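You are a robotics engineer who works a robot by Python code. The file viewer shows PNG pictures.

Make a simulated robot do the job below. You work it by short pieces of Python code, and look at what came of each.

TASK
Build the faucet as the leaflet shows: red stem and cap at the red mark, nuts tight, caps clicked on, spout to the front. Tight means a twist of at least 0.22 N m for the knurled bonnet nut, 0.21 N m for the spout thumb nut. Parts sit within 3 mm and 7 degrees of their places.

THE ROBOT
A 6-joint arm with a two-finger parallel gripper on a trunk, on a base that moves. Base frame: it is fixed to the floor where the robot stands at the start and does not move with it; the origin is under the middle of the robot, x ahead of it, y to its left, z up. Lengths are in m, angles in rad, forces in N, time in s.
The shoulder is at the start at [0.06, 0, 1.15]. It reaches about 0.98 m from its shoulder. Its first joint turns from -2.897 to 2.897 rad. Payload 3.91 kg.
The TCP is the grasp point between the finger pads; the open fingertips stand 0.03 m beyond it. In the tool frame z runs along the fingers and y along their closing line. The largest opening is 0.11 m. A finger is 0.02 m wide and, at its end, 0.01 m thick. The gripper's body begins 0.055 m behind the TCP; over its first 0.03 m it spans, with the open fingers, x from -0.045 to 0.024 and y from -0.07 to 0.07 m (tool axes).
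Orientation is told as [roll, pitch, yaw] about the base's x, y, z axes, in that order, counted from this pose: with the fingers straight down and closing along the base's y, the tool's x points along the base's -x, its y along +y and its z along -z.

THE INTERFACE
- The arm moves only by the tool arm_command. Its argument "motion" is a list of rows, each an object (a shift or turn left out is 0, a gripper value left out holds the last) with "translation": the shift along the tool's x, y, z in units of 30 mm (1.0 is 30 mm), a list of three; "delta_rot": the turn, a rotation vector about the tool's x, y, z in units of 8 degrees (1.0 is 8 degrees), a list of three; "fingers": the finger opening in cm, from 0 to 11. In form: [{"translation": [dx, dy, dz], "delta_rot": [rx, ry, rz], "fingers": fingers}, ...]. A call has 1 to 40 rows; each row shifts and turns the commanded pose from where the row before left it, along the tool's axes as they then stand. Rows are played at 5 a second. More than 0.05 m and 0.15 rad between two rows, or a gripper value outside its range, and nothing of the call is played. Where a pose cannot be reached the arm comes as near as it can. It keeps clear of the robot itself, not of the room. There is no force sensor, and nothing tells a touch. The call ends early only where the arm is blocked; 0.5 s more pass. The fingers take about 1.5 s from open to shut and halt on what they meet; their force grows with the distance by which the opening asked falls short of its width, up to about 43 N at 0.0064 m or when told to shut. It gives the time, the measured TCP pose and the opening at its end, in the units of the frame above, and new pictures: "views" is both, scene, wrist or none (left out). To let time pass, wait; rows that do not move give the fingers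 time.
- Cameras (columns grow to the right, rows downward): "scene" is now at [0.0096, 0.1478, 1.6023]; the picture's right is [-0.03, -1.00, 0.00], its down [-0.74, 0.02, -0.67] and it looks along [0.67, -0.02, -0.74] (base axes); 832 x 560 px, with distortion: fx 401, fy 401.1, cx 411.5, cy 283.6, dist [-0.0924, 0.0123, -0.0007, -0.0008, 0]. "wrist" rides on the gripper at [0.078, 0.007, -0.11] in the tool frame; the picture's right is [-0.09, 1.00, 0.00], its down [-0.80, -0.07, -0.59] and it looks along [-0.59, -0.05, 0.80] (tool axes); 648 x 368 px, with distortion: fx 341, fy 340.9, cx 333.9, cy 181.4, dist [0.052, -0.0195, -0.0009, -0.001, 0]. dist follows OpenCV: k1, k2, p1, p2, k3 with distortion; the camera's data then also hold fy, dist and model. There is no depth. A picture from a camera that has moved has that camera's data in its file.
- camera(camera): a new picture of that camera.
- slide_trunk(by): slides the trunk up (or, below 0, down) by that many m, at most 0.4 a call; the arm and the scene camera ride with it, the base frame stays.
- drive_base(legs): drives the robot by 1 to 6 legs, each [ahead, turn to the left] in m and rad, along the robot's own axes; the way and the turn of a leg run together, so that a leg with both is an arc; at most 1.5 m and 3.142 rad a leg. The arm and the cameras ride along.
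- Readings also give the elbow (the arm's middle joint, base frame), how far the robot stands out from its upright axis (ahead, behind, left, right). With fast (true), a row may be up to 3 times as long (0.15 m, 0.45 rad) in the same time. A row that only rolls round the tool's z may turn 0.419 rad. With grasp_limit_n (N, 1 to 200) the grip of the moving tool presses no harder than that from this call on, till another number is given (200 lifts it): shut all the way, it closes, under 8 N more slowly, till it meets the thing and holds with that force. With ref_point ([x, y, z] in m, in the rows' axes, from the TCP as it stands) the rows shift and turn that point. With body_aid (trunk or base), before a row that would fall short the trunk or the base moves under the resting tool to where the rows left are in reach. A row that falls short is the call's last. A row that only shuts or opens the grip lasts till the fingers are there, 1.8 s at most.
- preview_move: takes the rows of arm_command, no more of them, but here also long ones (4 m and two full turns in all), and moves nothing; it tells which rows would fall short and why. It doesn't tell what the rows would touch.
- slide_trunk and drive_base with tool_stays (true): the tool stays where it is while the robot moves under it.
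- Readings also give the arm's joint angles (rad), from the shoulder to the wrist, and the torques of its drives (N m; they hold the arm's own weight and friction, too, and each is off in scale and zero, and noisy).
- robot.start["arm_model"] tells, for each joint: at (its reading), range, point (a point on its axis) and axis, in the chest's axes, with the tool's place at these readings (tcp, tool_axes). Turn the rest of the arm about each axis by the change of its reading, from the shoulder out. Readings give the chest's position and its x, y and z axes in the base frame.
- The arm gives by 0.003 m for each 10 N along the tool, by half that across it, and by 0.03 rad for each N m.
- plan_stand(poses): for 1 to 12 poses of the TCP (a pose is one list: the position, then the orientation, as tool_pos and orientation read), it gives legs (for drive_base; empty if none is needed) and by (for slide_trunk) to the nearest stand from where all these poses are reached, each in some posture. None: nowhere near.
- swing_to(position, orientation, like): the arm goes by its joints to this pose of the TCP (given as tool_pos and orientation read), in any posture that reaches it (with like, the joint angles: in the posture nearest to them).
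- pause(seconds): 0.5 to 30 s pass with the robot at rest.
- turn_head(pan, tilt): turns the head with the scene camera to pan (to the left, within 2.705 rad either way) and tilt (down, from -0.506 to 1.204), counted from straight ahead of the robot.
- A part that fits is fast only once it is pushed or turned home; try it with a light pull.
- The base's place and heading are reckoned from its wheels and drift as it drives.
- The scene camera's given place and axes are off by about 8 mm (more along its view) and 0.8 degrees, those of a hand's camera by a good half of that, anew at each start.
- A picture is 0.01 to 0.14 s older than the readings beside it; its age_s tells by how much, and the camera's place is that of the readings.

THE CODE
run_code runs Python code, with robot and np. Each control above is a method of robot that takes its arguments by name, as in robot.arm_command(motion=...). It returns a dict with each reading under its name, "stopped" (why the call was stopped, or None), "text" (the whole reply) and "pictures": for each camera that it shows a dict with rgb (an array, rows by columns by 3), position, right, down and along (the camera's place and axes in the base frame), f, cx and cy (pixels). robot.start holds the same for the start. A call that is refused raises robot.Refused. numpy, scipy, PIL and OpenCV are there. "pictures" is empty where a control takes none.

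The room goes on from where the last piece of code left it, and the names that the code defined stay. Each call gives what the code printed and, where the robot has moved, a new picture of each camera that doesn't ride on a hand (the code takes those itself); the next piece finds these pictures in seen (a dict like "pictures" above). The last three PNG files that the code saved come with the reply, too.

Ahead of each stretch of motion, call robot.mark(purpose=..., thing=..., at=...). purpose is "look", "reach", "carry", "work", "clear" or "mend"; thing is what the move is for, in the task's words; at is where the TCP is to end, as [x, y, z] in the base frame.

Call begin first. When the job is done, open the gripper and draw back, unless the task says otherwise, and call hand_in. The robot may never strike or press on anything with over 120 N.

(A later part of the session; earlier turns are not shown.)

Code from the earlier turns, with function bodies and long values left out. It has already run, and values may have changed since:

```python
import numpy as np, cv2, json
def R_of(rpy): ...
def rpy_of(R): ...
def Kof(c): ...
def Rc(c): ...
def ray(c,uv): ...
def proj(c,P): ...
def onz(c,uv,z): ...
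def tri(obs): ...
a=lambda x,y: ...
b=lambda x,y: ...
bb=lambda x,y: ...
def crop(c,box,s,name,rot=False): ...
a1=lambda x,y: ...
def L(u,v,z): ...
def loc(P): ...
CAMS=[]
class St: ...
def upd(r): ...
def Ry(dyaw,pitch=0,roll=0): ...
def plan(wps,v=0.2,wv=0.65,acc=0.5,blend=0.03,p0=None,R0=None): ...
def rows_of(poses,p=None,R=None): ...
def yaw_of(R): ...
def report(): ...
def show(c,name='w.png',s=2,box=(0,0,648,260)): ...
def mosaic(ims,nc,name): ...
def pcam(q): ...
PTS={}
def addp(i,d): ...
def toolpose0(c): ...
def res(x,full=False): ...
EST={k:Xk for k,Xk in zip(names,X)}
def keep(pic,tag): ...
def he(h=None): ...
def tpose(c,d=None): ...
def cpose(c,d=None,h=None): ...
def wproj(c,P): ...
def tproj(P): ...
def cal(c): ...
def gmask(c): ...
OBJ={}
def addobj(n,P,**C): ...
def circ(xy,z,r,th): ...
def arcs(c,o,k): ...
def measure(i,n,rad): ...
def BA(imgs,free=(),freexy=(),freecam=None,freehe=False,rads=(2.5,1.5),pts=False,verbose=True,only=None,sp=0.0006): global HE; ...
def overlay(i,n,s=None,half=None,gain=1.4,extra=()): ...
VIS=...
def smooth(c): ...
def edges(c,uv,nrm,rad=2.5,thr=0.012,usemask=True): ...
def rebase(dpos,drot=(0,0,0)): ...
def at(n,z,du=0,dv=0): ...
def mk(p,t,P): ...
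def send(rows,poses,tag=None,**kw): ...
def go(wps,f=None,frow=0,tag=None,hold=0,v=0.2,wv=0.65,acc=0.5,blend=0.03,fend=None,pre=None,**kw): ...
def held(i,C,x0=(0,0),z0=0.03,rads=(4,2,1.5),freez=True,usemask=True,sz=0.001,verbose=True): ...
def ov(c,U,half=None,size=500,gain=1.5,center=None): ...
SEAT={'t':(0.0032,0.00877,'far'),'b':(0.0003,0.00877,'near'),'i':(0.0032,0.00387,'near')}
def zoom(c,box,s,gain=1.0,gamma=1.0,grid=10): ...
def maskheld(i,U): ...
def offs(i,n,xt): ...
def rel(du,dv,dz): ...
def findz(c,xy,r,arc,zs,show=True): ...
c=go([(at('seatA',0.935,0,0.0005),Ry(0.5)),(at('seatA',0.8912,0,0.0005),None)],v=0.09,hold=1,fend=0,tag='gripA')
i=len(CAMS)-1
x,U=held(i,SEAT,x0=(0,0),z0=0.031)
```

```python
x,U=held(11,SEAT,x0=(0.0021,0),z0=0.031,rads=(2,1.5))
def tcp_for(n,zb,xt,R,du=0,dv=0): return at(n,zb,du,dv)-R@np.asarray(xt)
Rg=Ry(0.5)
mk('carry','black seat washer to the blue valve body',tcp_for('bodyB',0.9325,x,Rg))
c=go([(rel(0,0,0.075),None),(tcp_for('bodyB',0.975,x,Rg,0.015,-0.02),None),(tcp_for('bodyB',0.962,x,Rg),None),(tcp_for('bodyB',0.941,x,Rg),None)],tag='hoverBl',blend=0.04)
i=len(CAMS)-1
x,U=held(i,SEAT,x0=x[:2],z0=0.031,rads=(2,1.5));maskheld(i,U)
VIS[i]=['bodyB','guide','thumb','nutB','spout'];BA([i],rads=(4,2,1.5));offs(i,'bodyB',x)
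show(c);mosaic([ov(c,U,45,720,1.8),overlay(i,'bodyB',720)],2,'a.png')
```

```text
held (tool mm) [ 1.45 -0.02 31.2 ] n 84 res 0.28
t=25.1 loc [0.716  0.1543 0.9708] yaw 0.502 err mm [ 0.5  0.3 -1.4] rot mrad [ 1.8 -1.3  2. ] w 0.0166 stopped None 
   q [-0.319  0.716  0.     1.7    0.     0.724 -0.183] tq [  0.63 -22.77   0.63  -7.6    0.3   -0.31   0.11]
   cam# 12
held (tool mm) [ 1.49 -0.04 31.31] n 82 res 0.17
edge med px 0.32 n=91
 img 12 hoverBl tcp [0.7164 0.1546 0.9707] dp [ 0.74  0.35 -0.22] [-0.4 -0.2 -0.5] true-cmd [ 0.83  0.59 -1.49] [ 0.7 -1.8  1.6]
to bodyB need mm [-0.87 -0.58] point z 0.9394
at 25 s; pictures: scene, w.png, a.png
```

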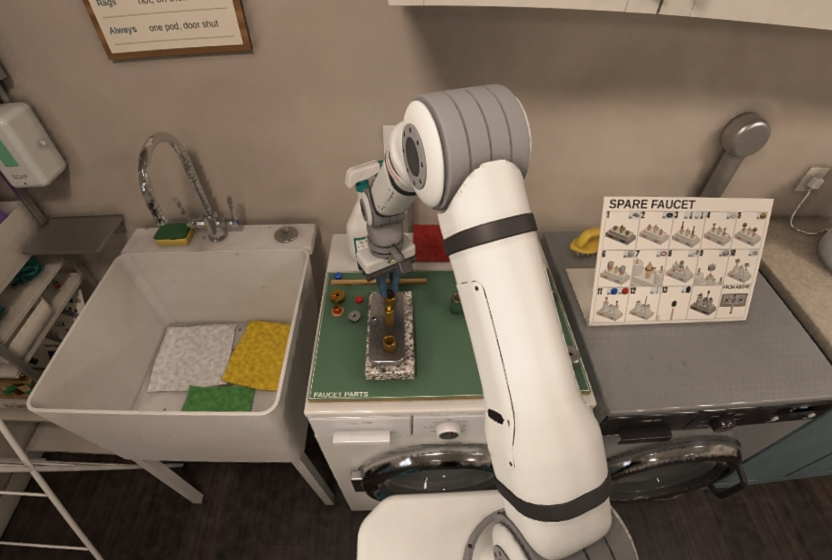

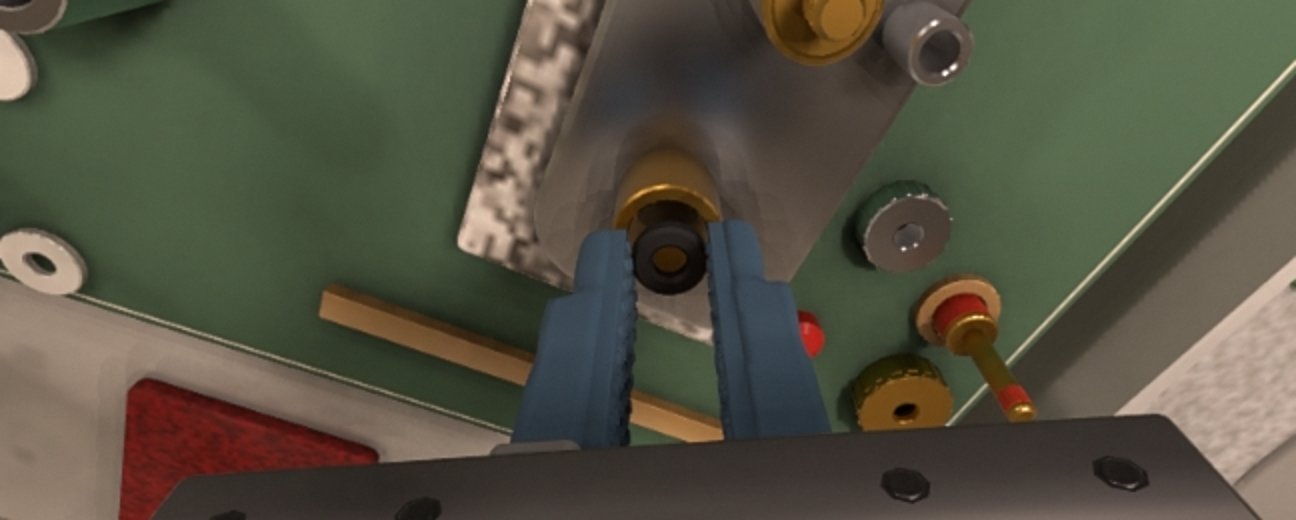

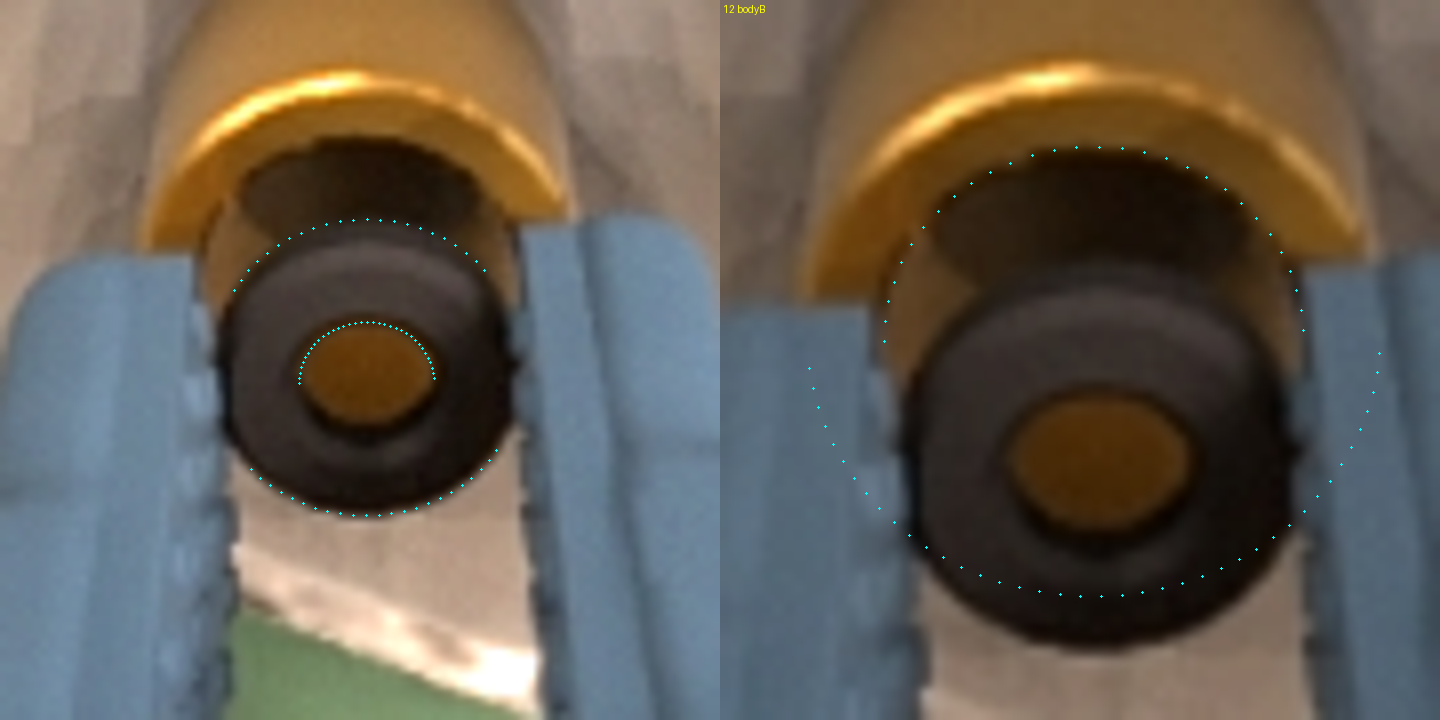

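```python
c=go([(rel(-0.0008,-0.0006,-0.003),None),(rel(-0.0008,-0.0006,-0.0085),None)],v=0.03,tag='overBl')
i=len(CAMS)-1
x,U=held(i,SEAT,x0=x[:2],z0=0.031,rads=(1.5,));maskheld(i,U)
VIS[i]=['bodyB','guide','thumb','whA'];BA([i],rads=(3,1.5));offs(i,'bodyB',x)
mosaic([ov(c,U[:1],40,720,1.8,center=U.mean(0)),overlay(i,'bodyB',720)],2,'a.png')
```

```text
t=26.1 loc [0.716  0.1544 0.9652] yaw 0.502 err mm [1.3 0.9 1.5] rot mrad [ 1.8 -1.3  2. ] w 0.0166 stopped None 
   q [-0.318  0.724  0.     1.705  0.     0.71  -0.187] tq [  0.54 -21.42   0.84  -7.12   0.17  -0.43   0.14]
   cam# 13
held (tool mm) [ 1.7  -0.02 30.9 ] n 78 res 0.23
edge med px 0.37 n=110
 img 13 overBl tcp [0.7155 0.1535 0.9644] dp [-0.56 -0.72 -0.15] [-1.  -0.4 -0.2] true-cmd [0.76 0.1  0.72] [ 0.2 -1.8  0.9]
to bodyB need mm [0.21 0.61] point z 0.9335
at 26 s; pictures: scene, a.png
```

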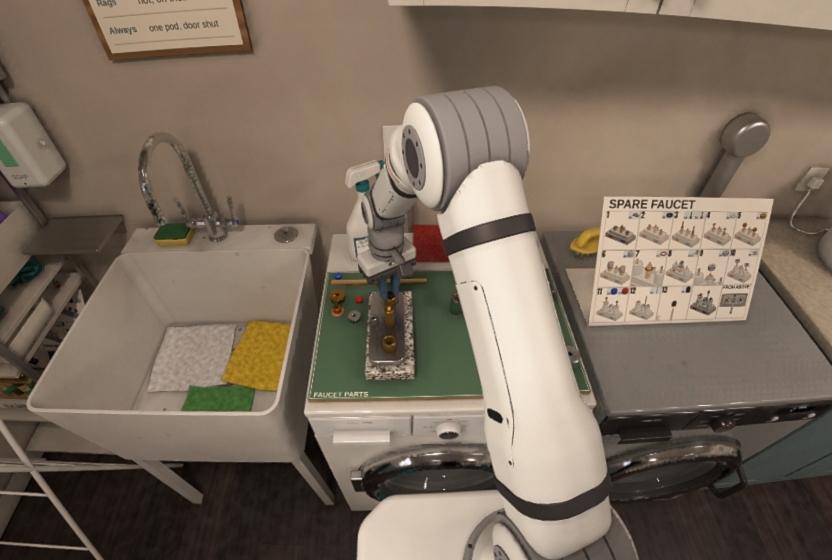

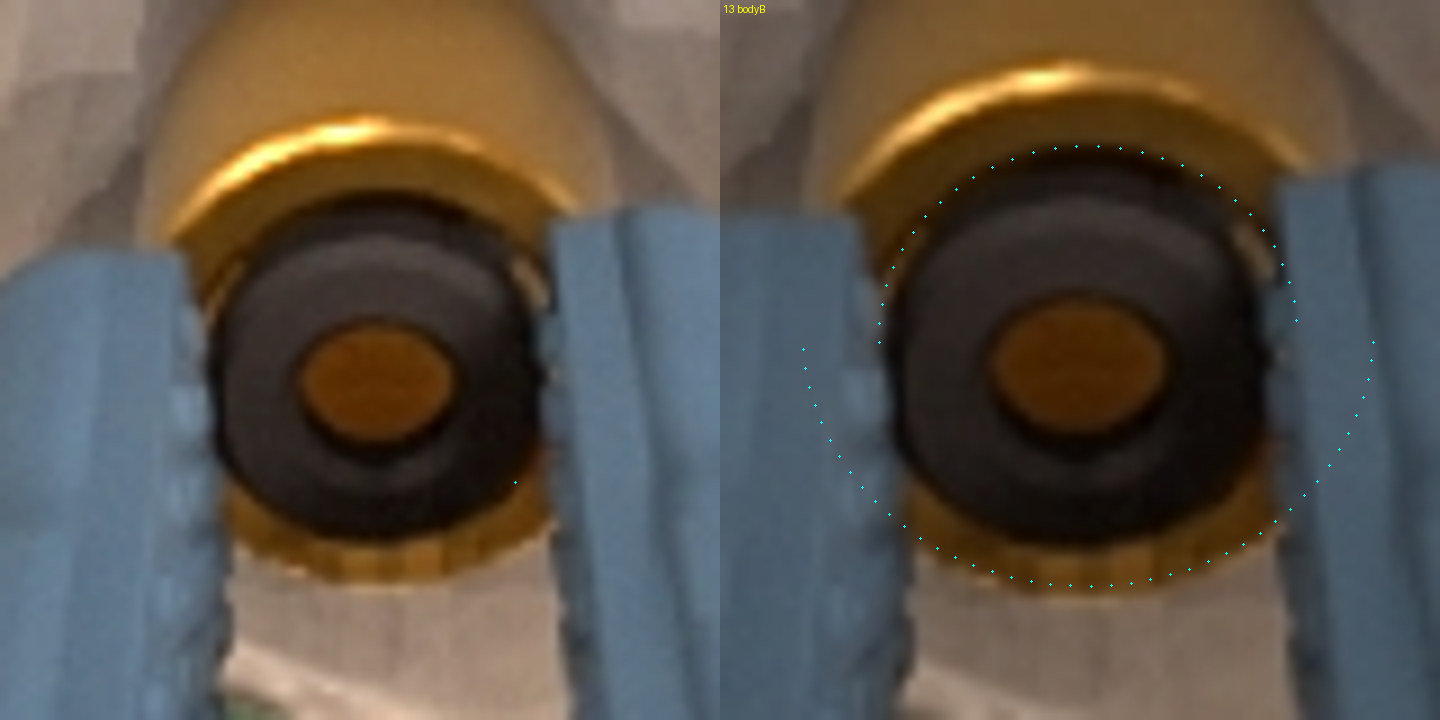

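```python
c=go([(rel(0.0002,0.0005,-0.0007),None)],v=0.03,hold=2,fend=2.6,tag='dropBl')
i=len(CAMS)-1
VIS[i]=['bodyB','guide','thumb','whA'];BA([i],rads=(3,1.5))
findz(c,OBJ['bodyB']['xy'],0.0087,0.7,np.arange(0.905,0.93,0.0001));findz(c,OBJ['bodyB']['xy'],0.0038,0.7,np.arange(0.905,0.93,0.0001))
mosaic([zoom(c,(284,70,384,170),7,2.2),zoom(c,(445,125,545,225),7,1.5)],2,'a.png')
```

```text
t=27.2 loc [0.7162 0.1537 0.9643] yaw 0.503 err mm [ 1.2 -0.2  1.3] rot mrad [-1.4  0.4  3. ] w 0.0258 stopped None 
   q [-0.318  0.728  0.     1.698  0.     0.716 -0.185] tq [ -0.29 -20.59   0.75  -6.9    0.32  -0.45   0.17]
   cam# 14
edge med px 0.26 n=146
 img 14 dropBl tcp [0.7164 0.1542 0.9644] dp [0.15 0.16 0.4 ] [-0.7 -0.7 -0.1] true-cmd [1.44 0.26 1.35] [-1.7 -1.1  1.3]
[(0.9143, 0.063), (0.9126, 0.045), (0.9269, 0.037), (0.9285, 0.029), (0.9207, 0.028)]
[(0.9243, 0.063), (0.9223, 0.059), (0.9267, 0.031), (0.9141, 0.029), (0.9283, 0.025)]
at 27 s; pictures: scene, a.png
```

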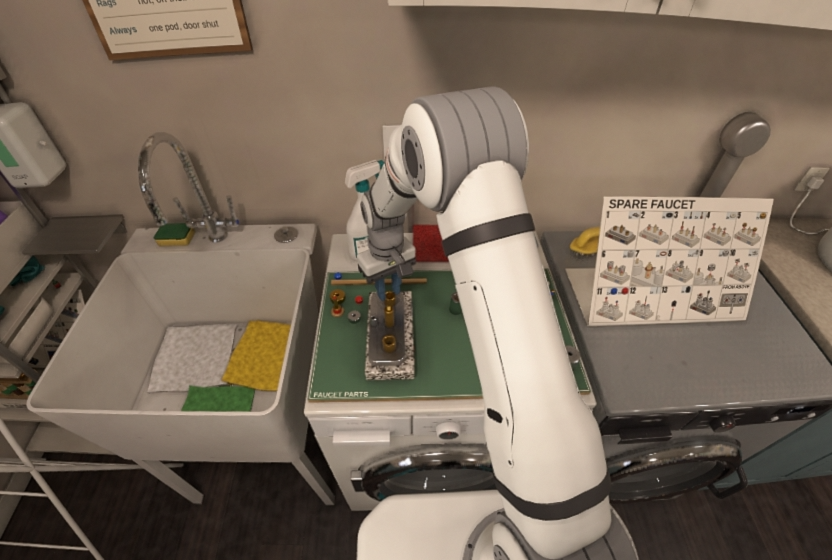

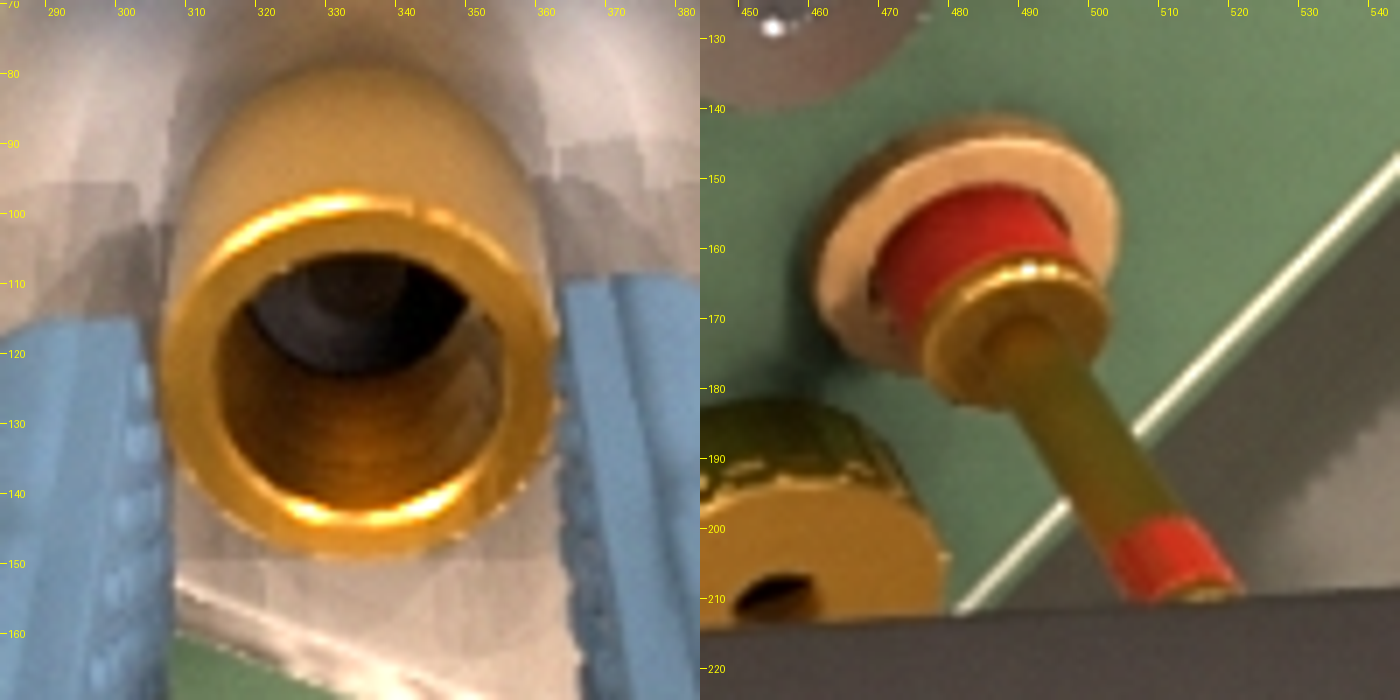

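```python
def avgpic(n=4):
    return np.mean([robot.camera(camera='wrist')['pictures']['wrist']['rgb'].astype(float) for _ in range(n)],0)
A=avgpic(6)
mosaic([zoom(A,(310,98,360,138),14,3.5,0.75),zoom(CAMS[8],(310,100,360,140),14,2.5,0.75),zoom(CAMS[12],(450,130,530,215),7,1.5),zoom(CAMS[9],(525,90,605,160),8,1.5)],2,'a.png')
zoom(CAMS[1],(80,155,150,215),12,1.6).save('b.png')
```

```text
at 27 s; pictures: a.png, b.png
```

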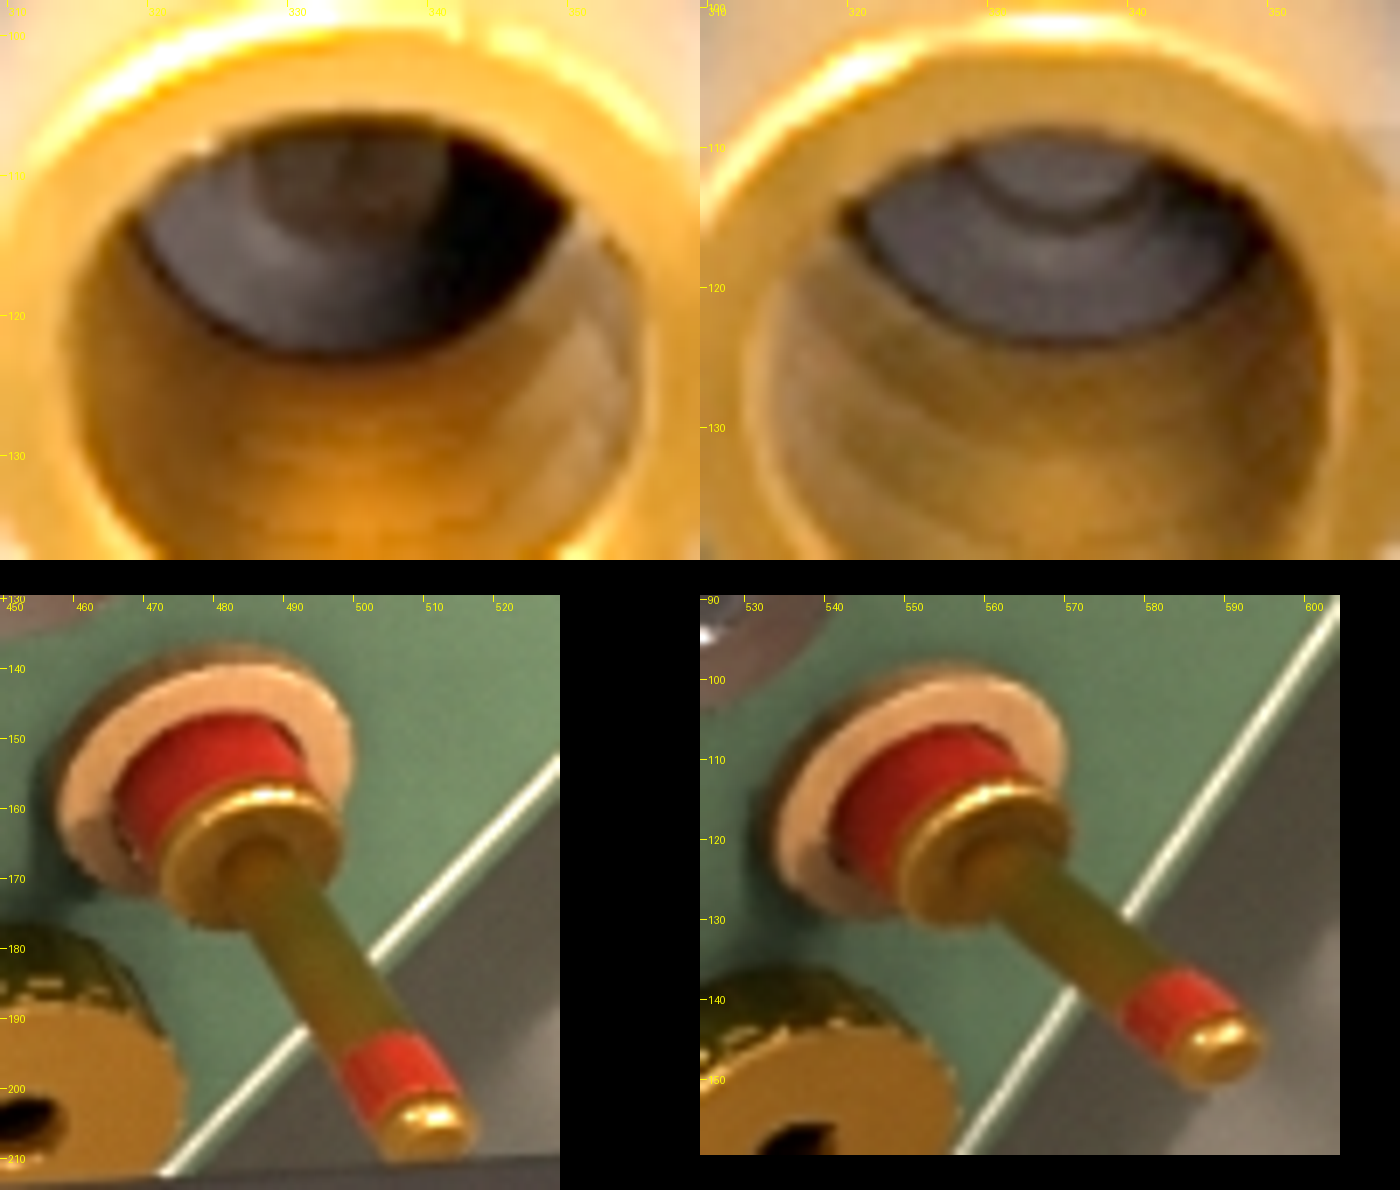

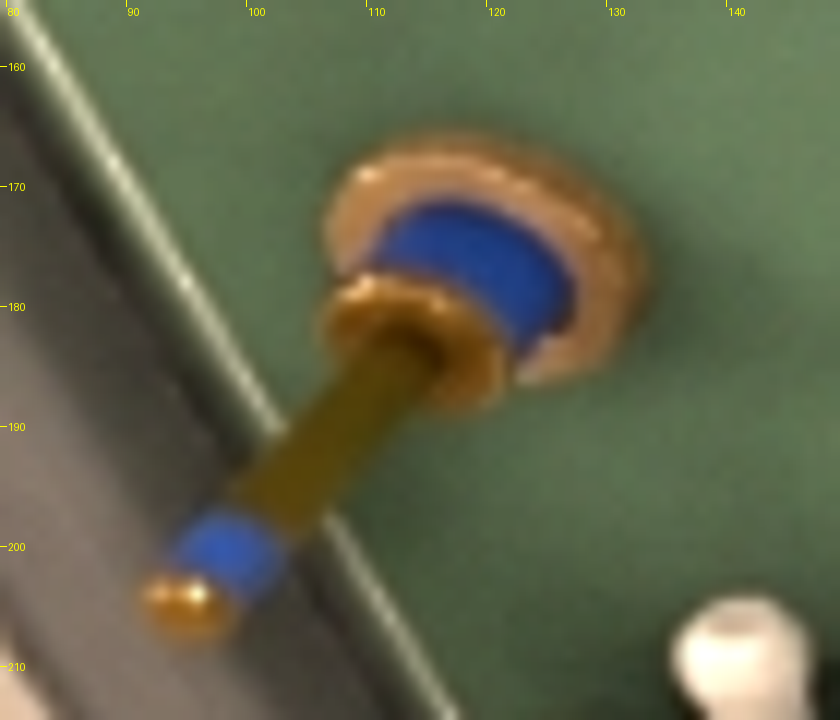

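```python
addp(12,{'rstem':(1022,412)})
addobj('rstem',EST['rstem'],c=(0.881,0.0087,'far'),h=(0.8655,0.0145,'far'),hb=(0.8615,0.0145,'near'))
addobj('post',L(0.6543,0.1542,0),o=(0.956,0.0095,'far'))
def peaks(c,n,rs,arc,zs):
    for r in rs: print(r,end=' ');findz(c,OBJ[n]['xy'],r,arc,zs)
peaks(CAMS[12],'rstem',[0.0087],1.4,np.arange(0.87,0.9,0.0002));peaks(CAMS[12],'rstem',[0.0145],-1.2,np.arange(0.855,0.875,0.0002))
peaks(CAMS[9],'post',[0.009,0.0095,0.01],1.4,np.arange(0.94,0.97,0.0002))
mosaic([overlay(i,'rstem',360) for i in (3,9,12,14)]+[overlay(i,'post',360,half=28) for i in (3,9,12,14)],4,'a.png')
```

```text
0.0087 [(0.881, 0.045), (0.892, 0.033), (0.8706, 0.017), (0.8958, 0.009), (0.8946, 0.009)]
0.0145 [(0.866, 0.104), (0.874, 0.075), (0.8612, 0.027), (0.8568, 0.011), (0.8692, 0.011)]
0.009 [(0.9584, 0.06), (0.9464, 0.027), (0.9518, 0.015), (0.9416, 0.015), (0.9672, 0.013)]
0.0095 [(0.957, 0.064), (0.9454, 0.022), (0.969, 0.014), (0.9638, 0.013), (0.9658, 0.01)]
0.01 [(0.9558, 0.056), (0.9578, 0.041), (0.9444, 0.025), (0.9472, 0.014), (0.963, 0.013)]
at 27 s; pictures: a.png
```

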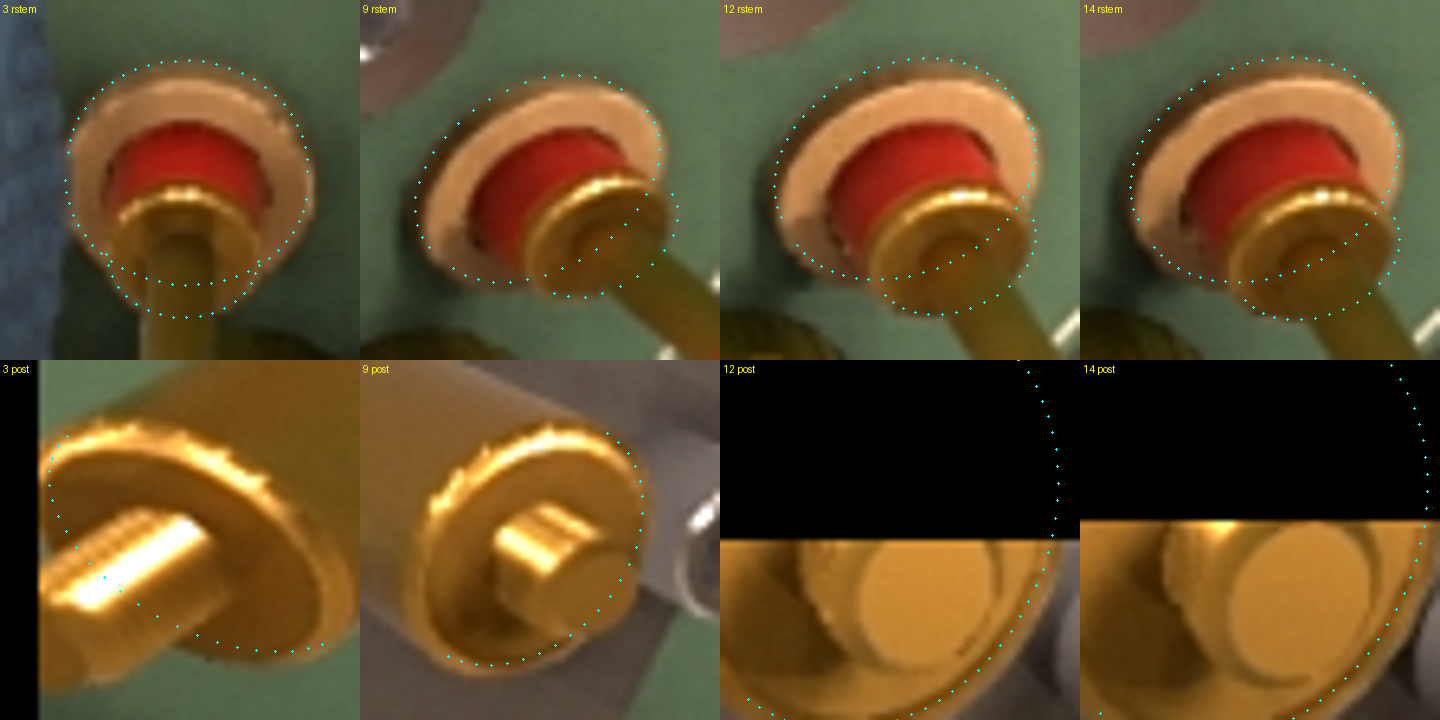

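```python
mk('reach','red stem',at('rstem',0.925))
c=go([(rel(0,0.005,0.022),None),(at('rstem',0.982),Ry(0.3)),(at('rstem',0.925),None)],v=0.14,acc=0.6,tag='atRstem')
i=len(CAMS)-1
VIS[i]=['thumb','nutB','rstem','bodyB'];VIS[12]=['bodyB','guide','thumb','rstem'];VIS[14]+=['rstem'];VIS[3]+=['rstem'];VIS[9]+=['rstem']
BA([i],rads=(3,1.5));offs(i,'rstem',[0,0,0.02])
show(c);mosaic([overlay(i,n,450) for n in VIS[i][:3]],3,'a.png')
```

```text
t=29.7 loc [0.7293 0.2783 0.9242] yaw 0.304 err mm [ 0.6 -0.5 -0.8] rot mrad [-1.8  2.6  4. ] w 0.0258 stopped None 
   q [-0.501  0.913  0.     1.447  0.     0.785  0.197] tq [  0.5  -26.7    0.87  -7.76   0.21  -0.4    0.14]
   cam# 15
edge med px 0.38 n=153
 img 15 atRstem tcp [0.7291 0.2786 0.9242] dp [-0.04  0.12  0.03] [ 0.  -0.1  0.1] true-cmd [ 0.41 -0.21 -0.81] [-2.   2.1  3. ]
to rstem need mm [-0.37  0.25] point z 0.9042
at 30 s; pictures: scene, w.png, a.png
```

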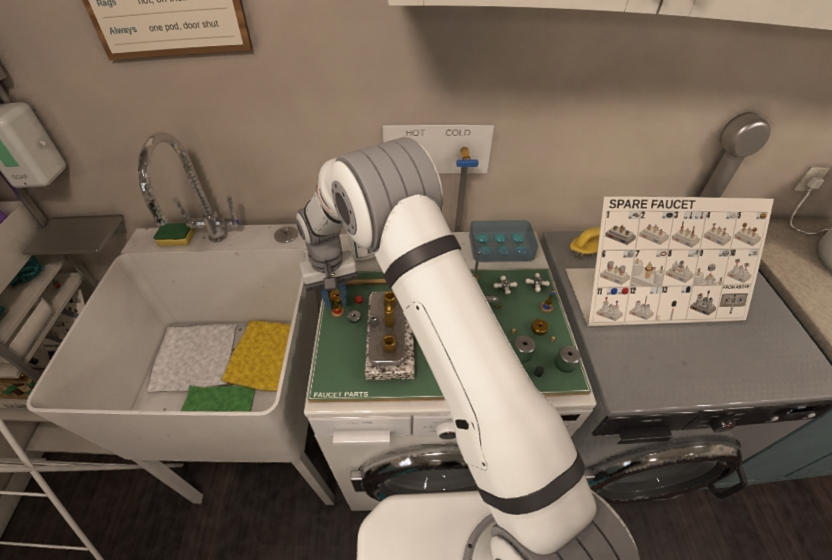

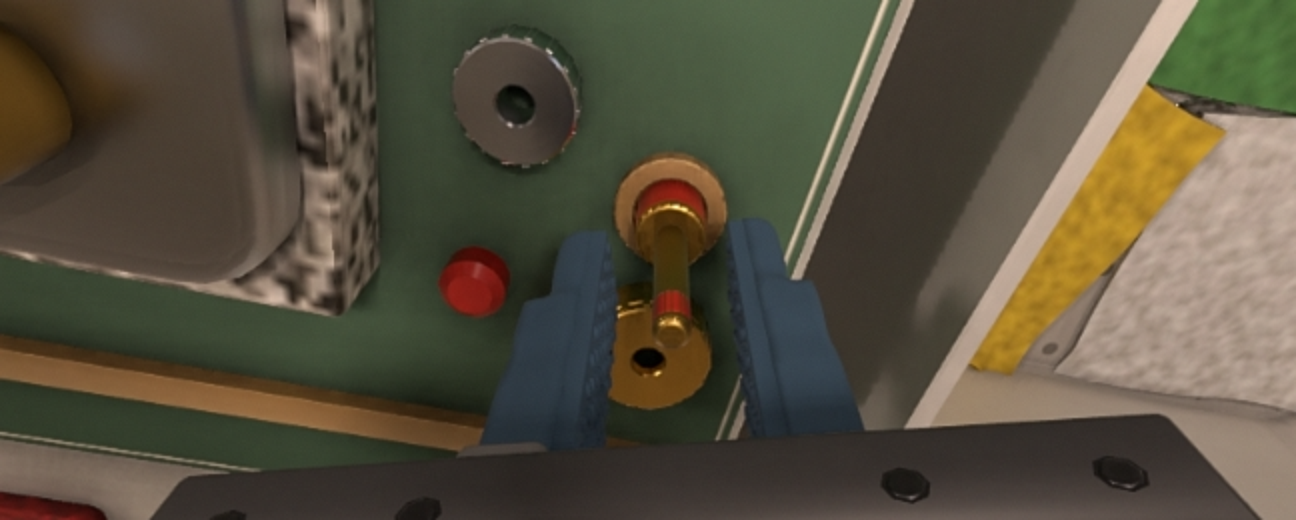

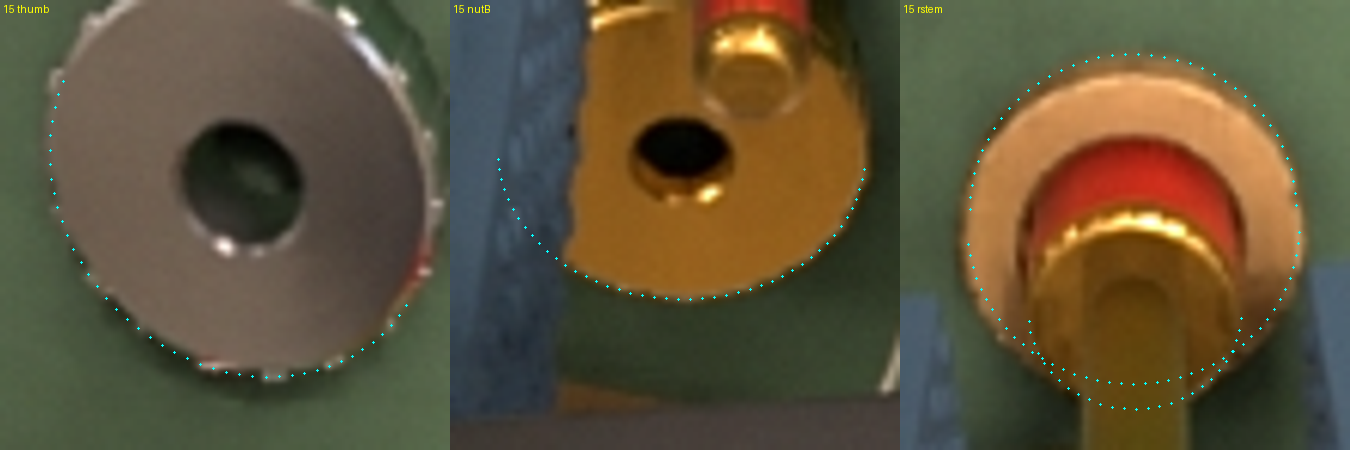

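```python
go([],fend=0,grasp_limit_n=25)
xs=np.array([0.0003,0,0.063]);Rg=Ry(0.3)
mk('carry','red stem to the valve body at the red mark',tcp_for('bodyR',0.912,xs,Rg))
c=go([(rel(0,0,0.085),None),(tcp_for('bodyR',0.975,xs,Rg,0.015,0.025),None),(tcp_for('bodyR',0.962,xs,Rg),None),(tcp_for('bodyR',0.940,xs,Rg),None)],tag='rstemOver',blend=0.035,v=0.16,acc=0.7)
show(c);zoom(c,(284,50,384,190),7,1.8).save('a.png')
```

```text
t=30.9 loc [0.7298 0.2784 0.9247] yaw 0.302 err mm [ 1.2 -0.4 -0.3] rot mrad [-1.5  4.8  2. ] w 0.0070 stopped None 
   q [-0.501  0.913  0.     1.443  0.     0.789  0.197] tq [  0.47 -25.38   0.76  -8.1    0.18  -0.28   0.2 ]
t=33.9 loc [0.594  0.1551 1.0027] yaw 0.302 err mm [-0.5 -0.  -0.3] rot mrad [-0.6  1.9  2. ] w 0.0070 stopped None 
   q [-0.403  0.459  0.     2.08   0.002  0.6    0.098] tq [  0.05 -17.59   0.7   -6.5    0.16  -0.36   0.22]
   cam# 16
at 34 s; pictures: scene, w.png, a.png
```

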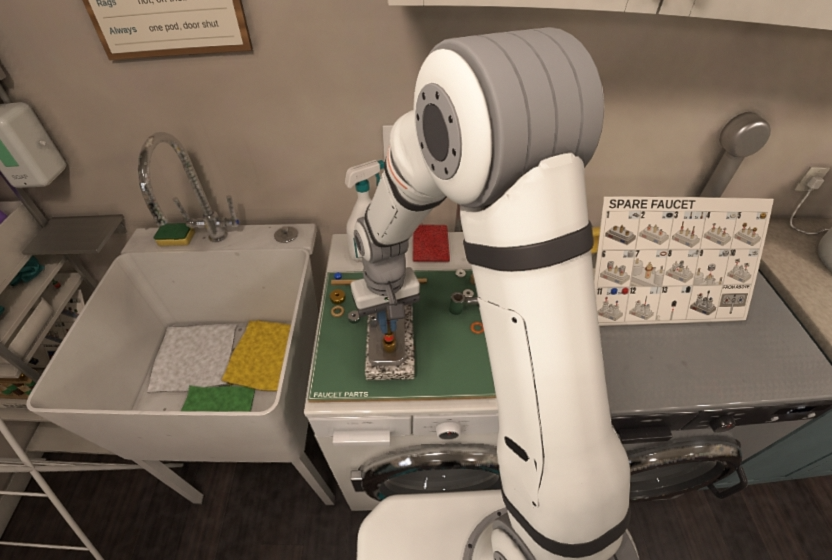

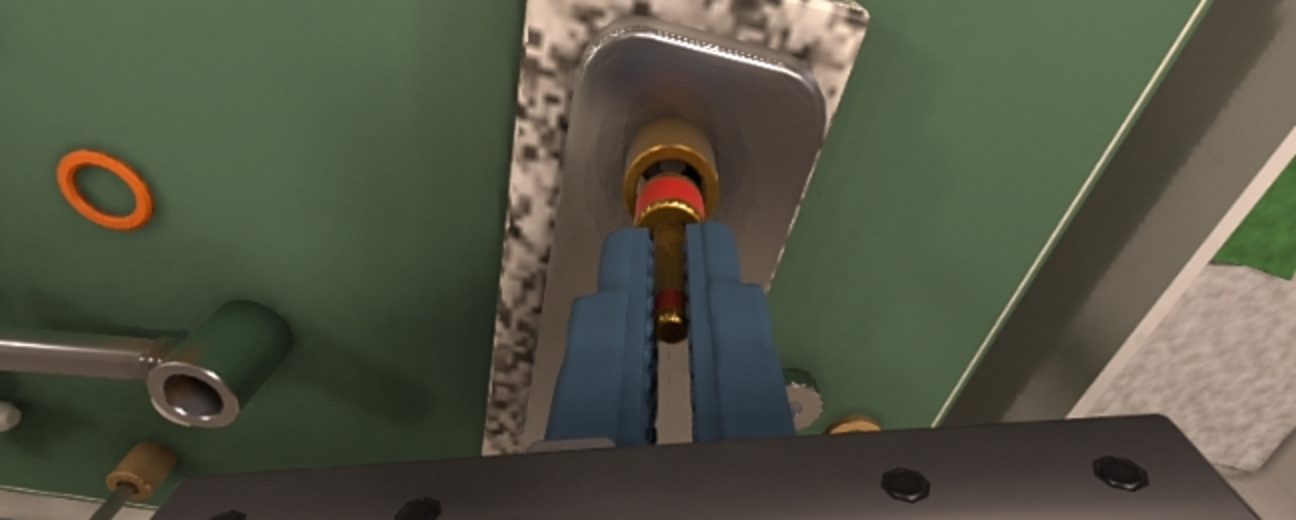

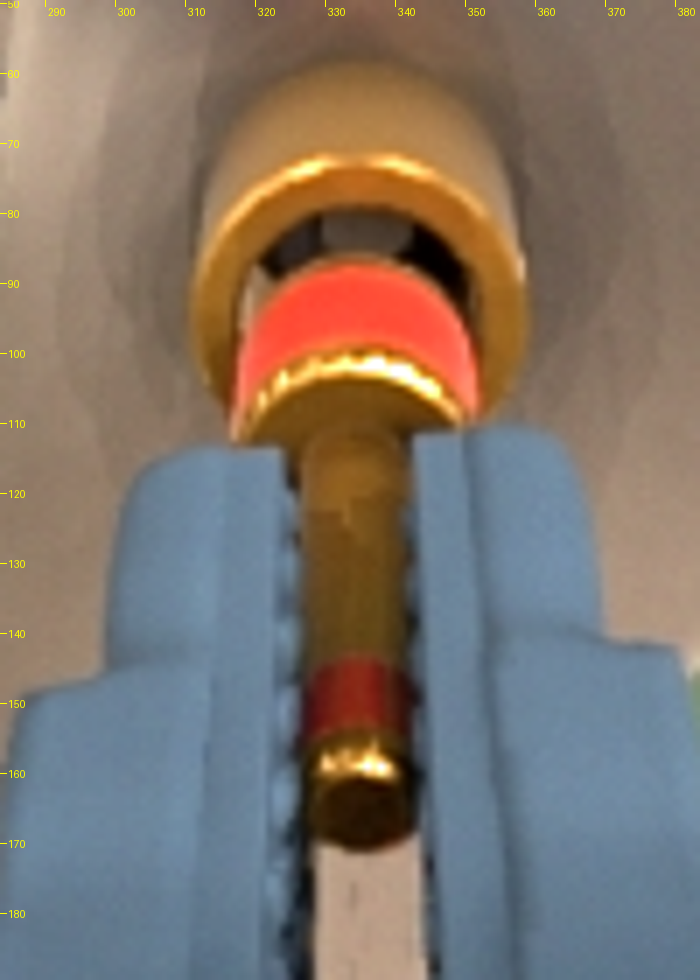

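```python
i=16
STEM={'b':(0.0005,0.0087,'near')}
x,U=held(i,STEM,x0=(0.0005,0),z0=0.063,freez=False,rads=(3,1.5))
xt,U2=held(i,{'t':(0.0,0.0039,'far')},x0=(0.001,0),z0=0.0035,freez=False,rads=(3,1.5),usemask=False)
maskheld(i,np.r_[U,U2,[[316,112],[352,110]]])
VIS[i]=['bodyR','oring','spout'];BA([i],rads=(3,1.5));offs(i,'bodyR',x)
mosaic([ov(c,np.r_[U,U2],50,720,1.4),overlay(i,'bodyR',720)],2,'a.png')
```

```text
held (tool mm) [ 0.74  0.25 63.  ] n 35 res 0.29
held (tool mm) [-0.15  0.09  3.5 ] n 34 res 0.22
edge med px 0.20 n=154
 img 16 rstemOver tcp [0.595  0.1547 1.0025] dp [0.55 0.09 0.01] [ 0.6 -0.1  0. ] true-cmd [ 0.44 -0.41 -0.54] [-0.2  1.   1.2]
to bodyR need mm [0.11 0.31] point z 0.9395
at 34 s; pictures: a.png
```

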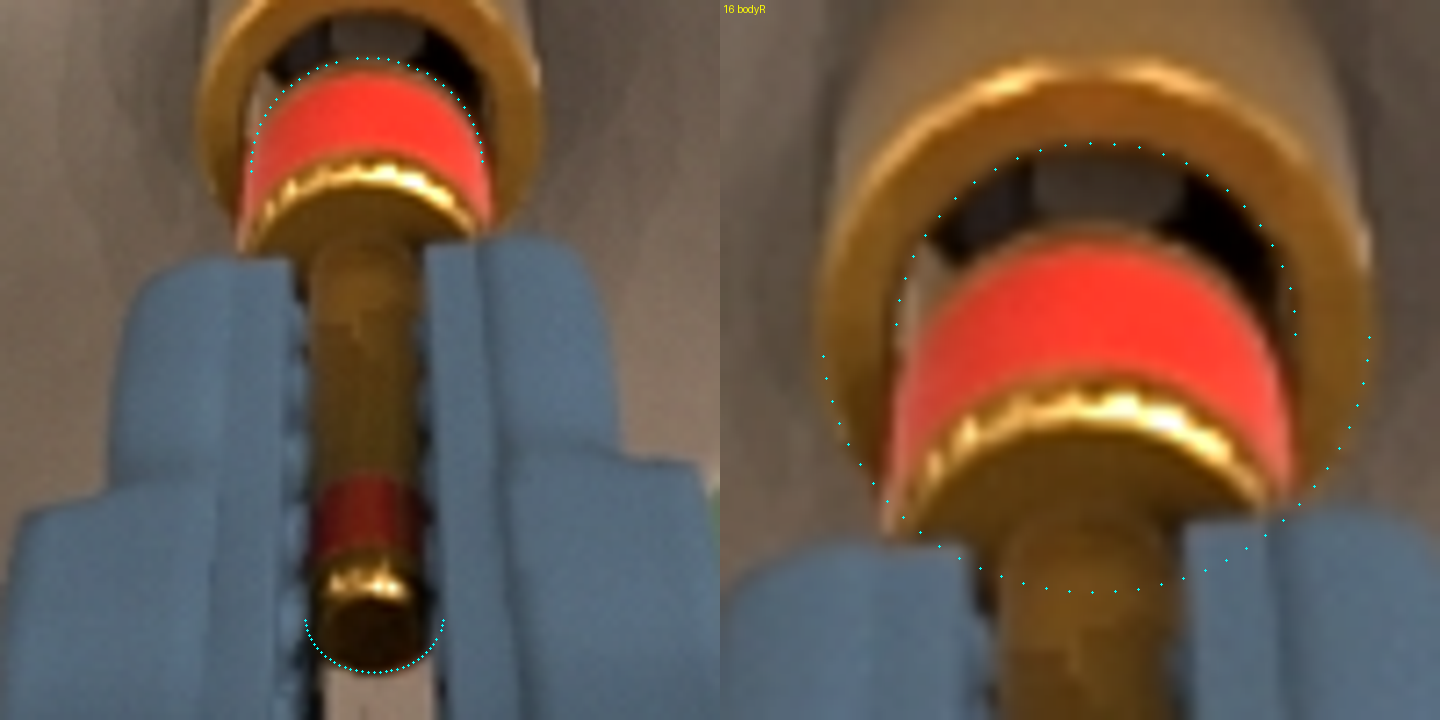

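```python
c=go([(rel(0.0,0.0002,-0.0295),None)],v=0.03,tag='rstemIn')
i=len(CAMS)-1
xt2,U2=held(i,{'t':(0.0,0.0039,'far')},x0=(0.0,0),z0=0.0035,freez=False,rads=(3,1.5),usemask=False)
VIS[i]=['oring','spout'];BA([i],rads=(3,1.5))
zoom(c,(284,50,384,190),7,1.8).save('a.png')
```

```text
t=35.7 loc [0.5945 0.1562 0.9766] yaw 0.302 err mm [-0.1  0.9  3.1] rot mrad [-0.6  1.9  2. ] w 0.0070 stopped None 
   q [-0.405  0.513  0.     2.087  0.     0.541  0.101] tq [  0.72 -12.28   0.6   -4.36   0.19  -0.79   0.1 ]
   cam# 17
held (tool mm) [-0.24 -0.24  3.5 ] n 36 res 0.25
edge med px 0.19 n=104
 img 17 rstemIn tcp [0.5946 0.1555 0.9772] dp [ 0.2  -0.11  0.3 ] [-0.2 -0.1  0.1] true-cmd [0.01 0.11 3.69] [-1.4  1.5  2.6]
at 36 s; pictures: scene, a.png
```

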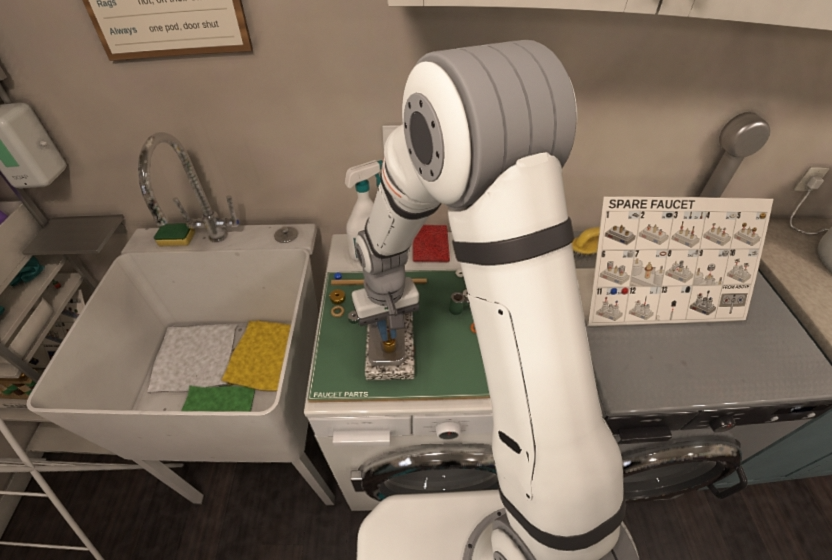

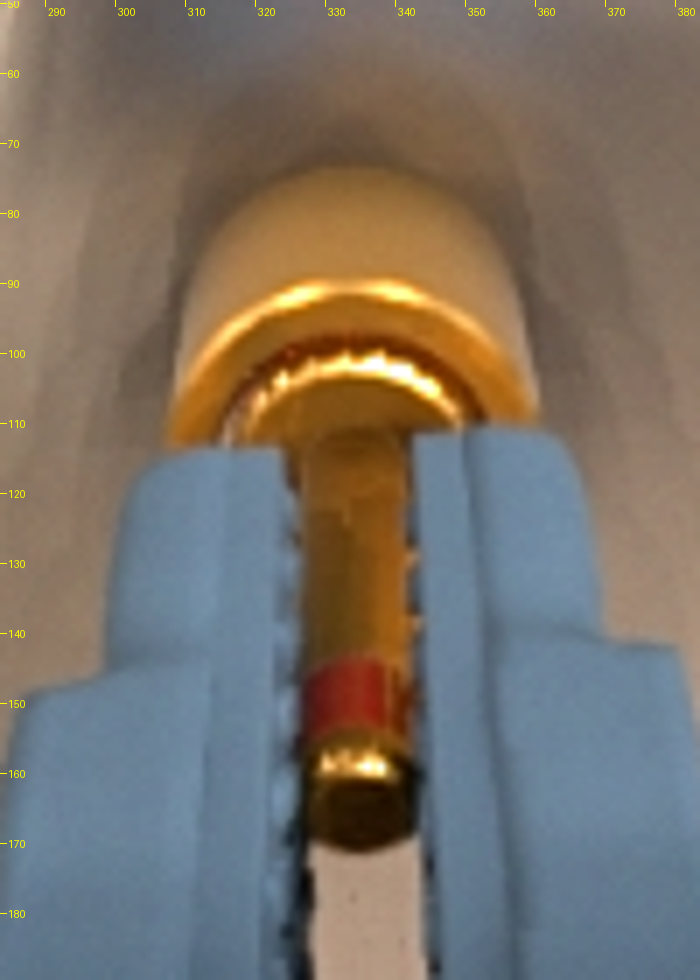

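```python
mk('clear','red stem',rel(0,0,0.055))
go([(rel(0,0,0.004),None)],pre=2.8,v=0.05)
mk('reach','blue stem',L(0.7209,-0.2216,0.925))
c=go([(rel(0,0,0.052),None),(L(0.635,-0.13,1.035),Ry(-0.15))],tag='wayBs',blend=0.025)
show(c,'w.png',box=(0,0,648,368))
```

```text
t=37.2 loc [0.5947 0.1562 0.9765] yaw 0.302 err mm [ 0.1  0.8 -1. ] rot mrad [-0.6  1.9  2. ] w 0.0279 stopped None 
   q [-0.403  0.511  0.     2.089  0.     0.541  0.101] tq [  0.28 -18.08   0.88  -6.54   0.18  -0.29   0.15]
t=40.2 loc [ 0.6365 -0.1303  1.0334] yaw -0.146 err mm [ 1.5 -0.3 -1.6] rot mrad [6.5 3.1 4. ] w 0.0279 stopped None 
   q [ 0.234  0.435  0.     2.002  0.005  0.712 -0.093] tq [  0.31 -17.84   0.91  -7.76   0.07  -0.24   0.19]
   cam# 18
at 40 s; pictures: scene, w.png
```

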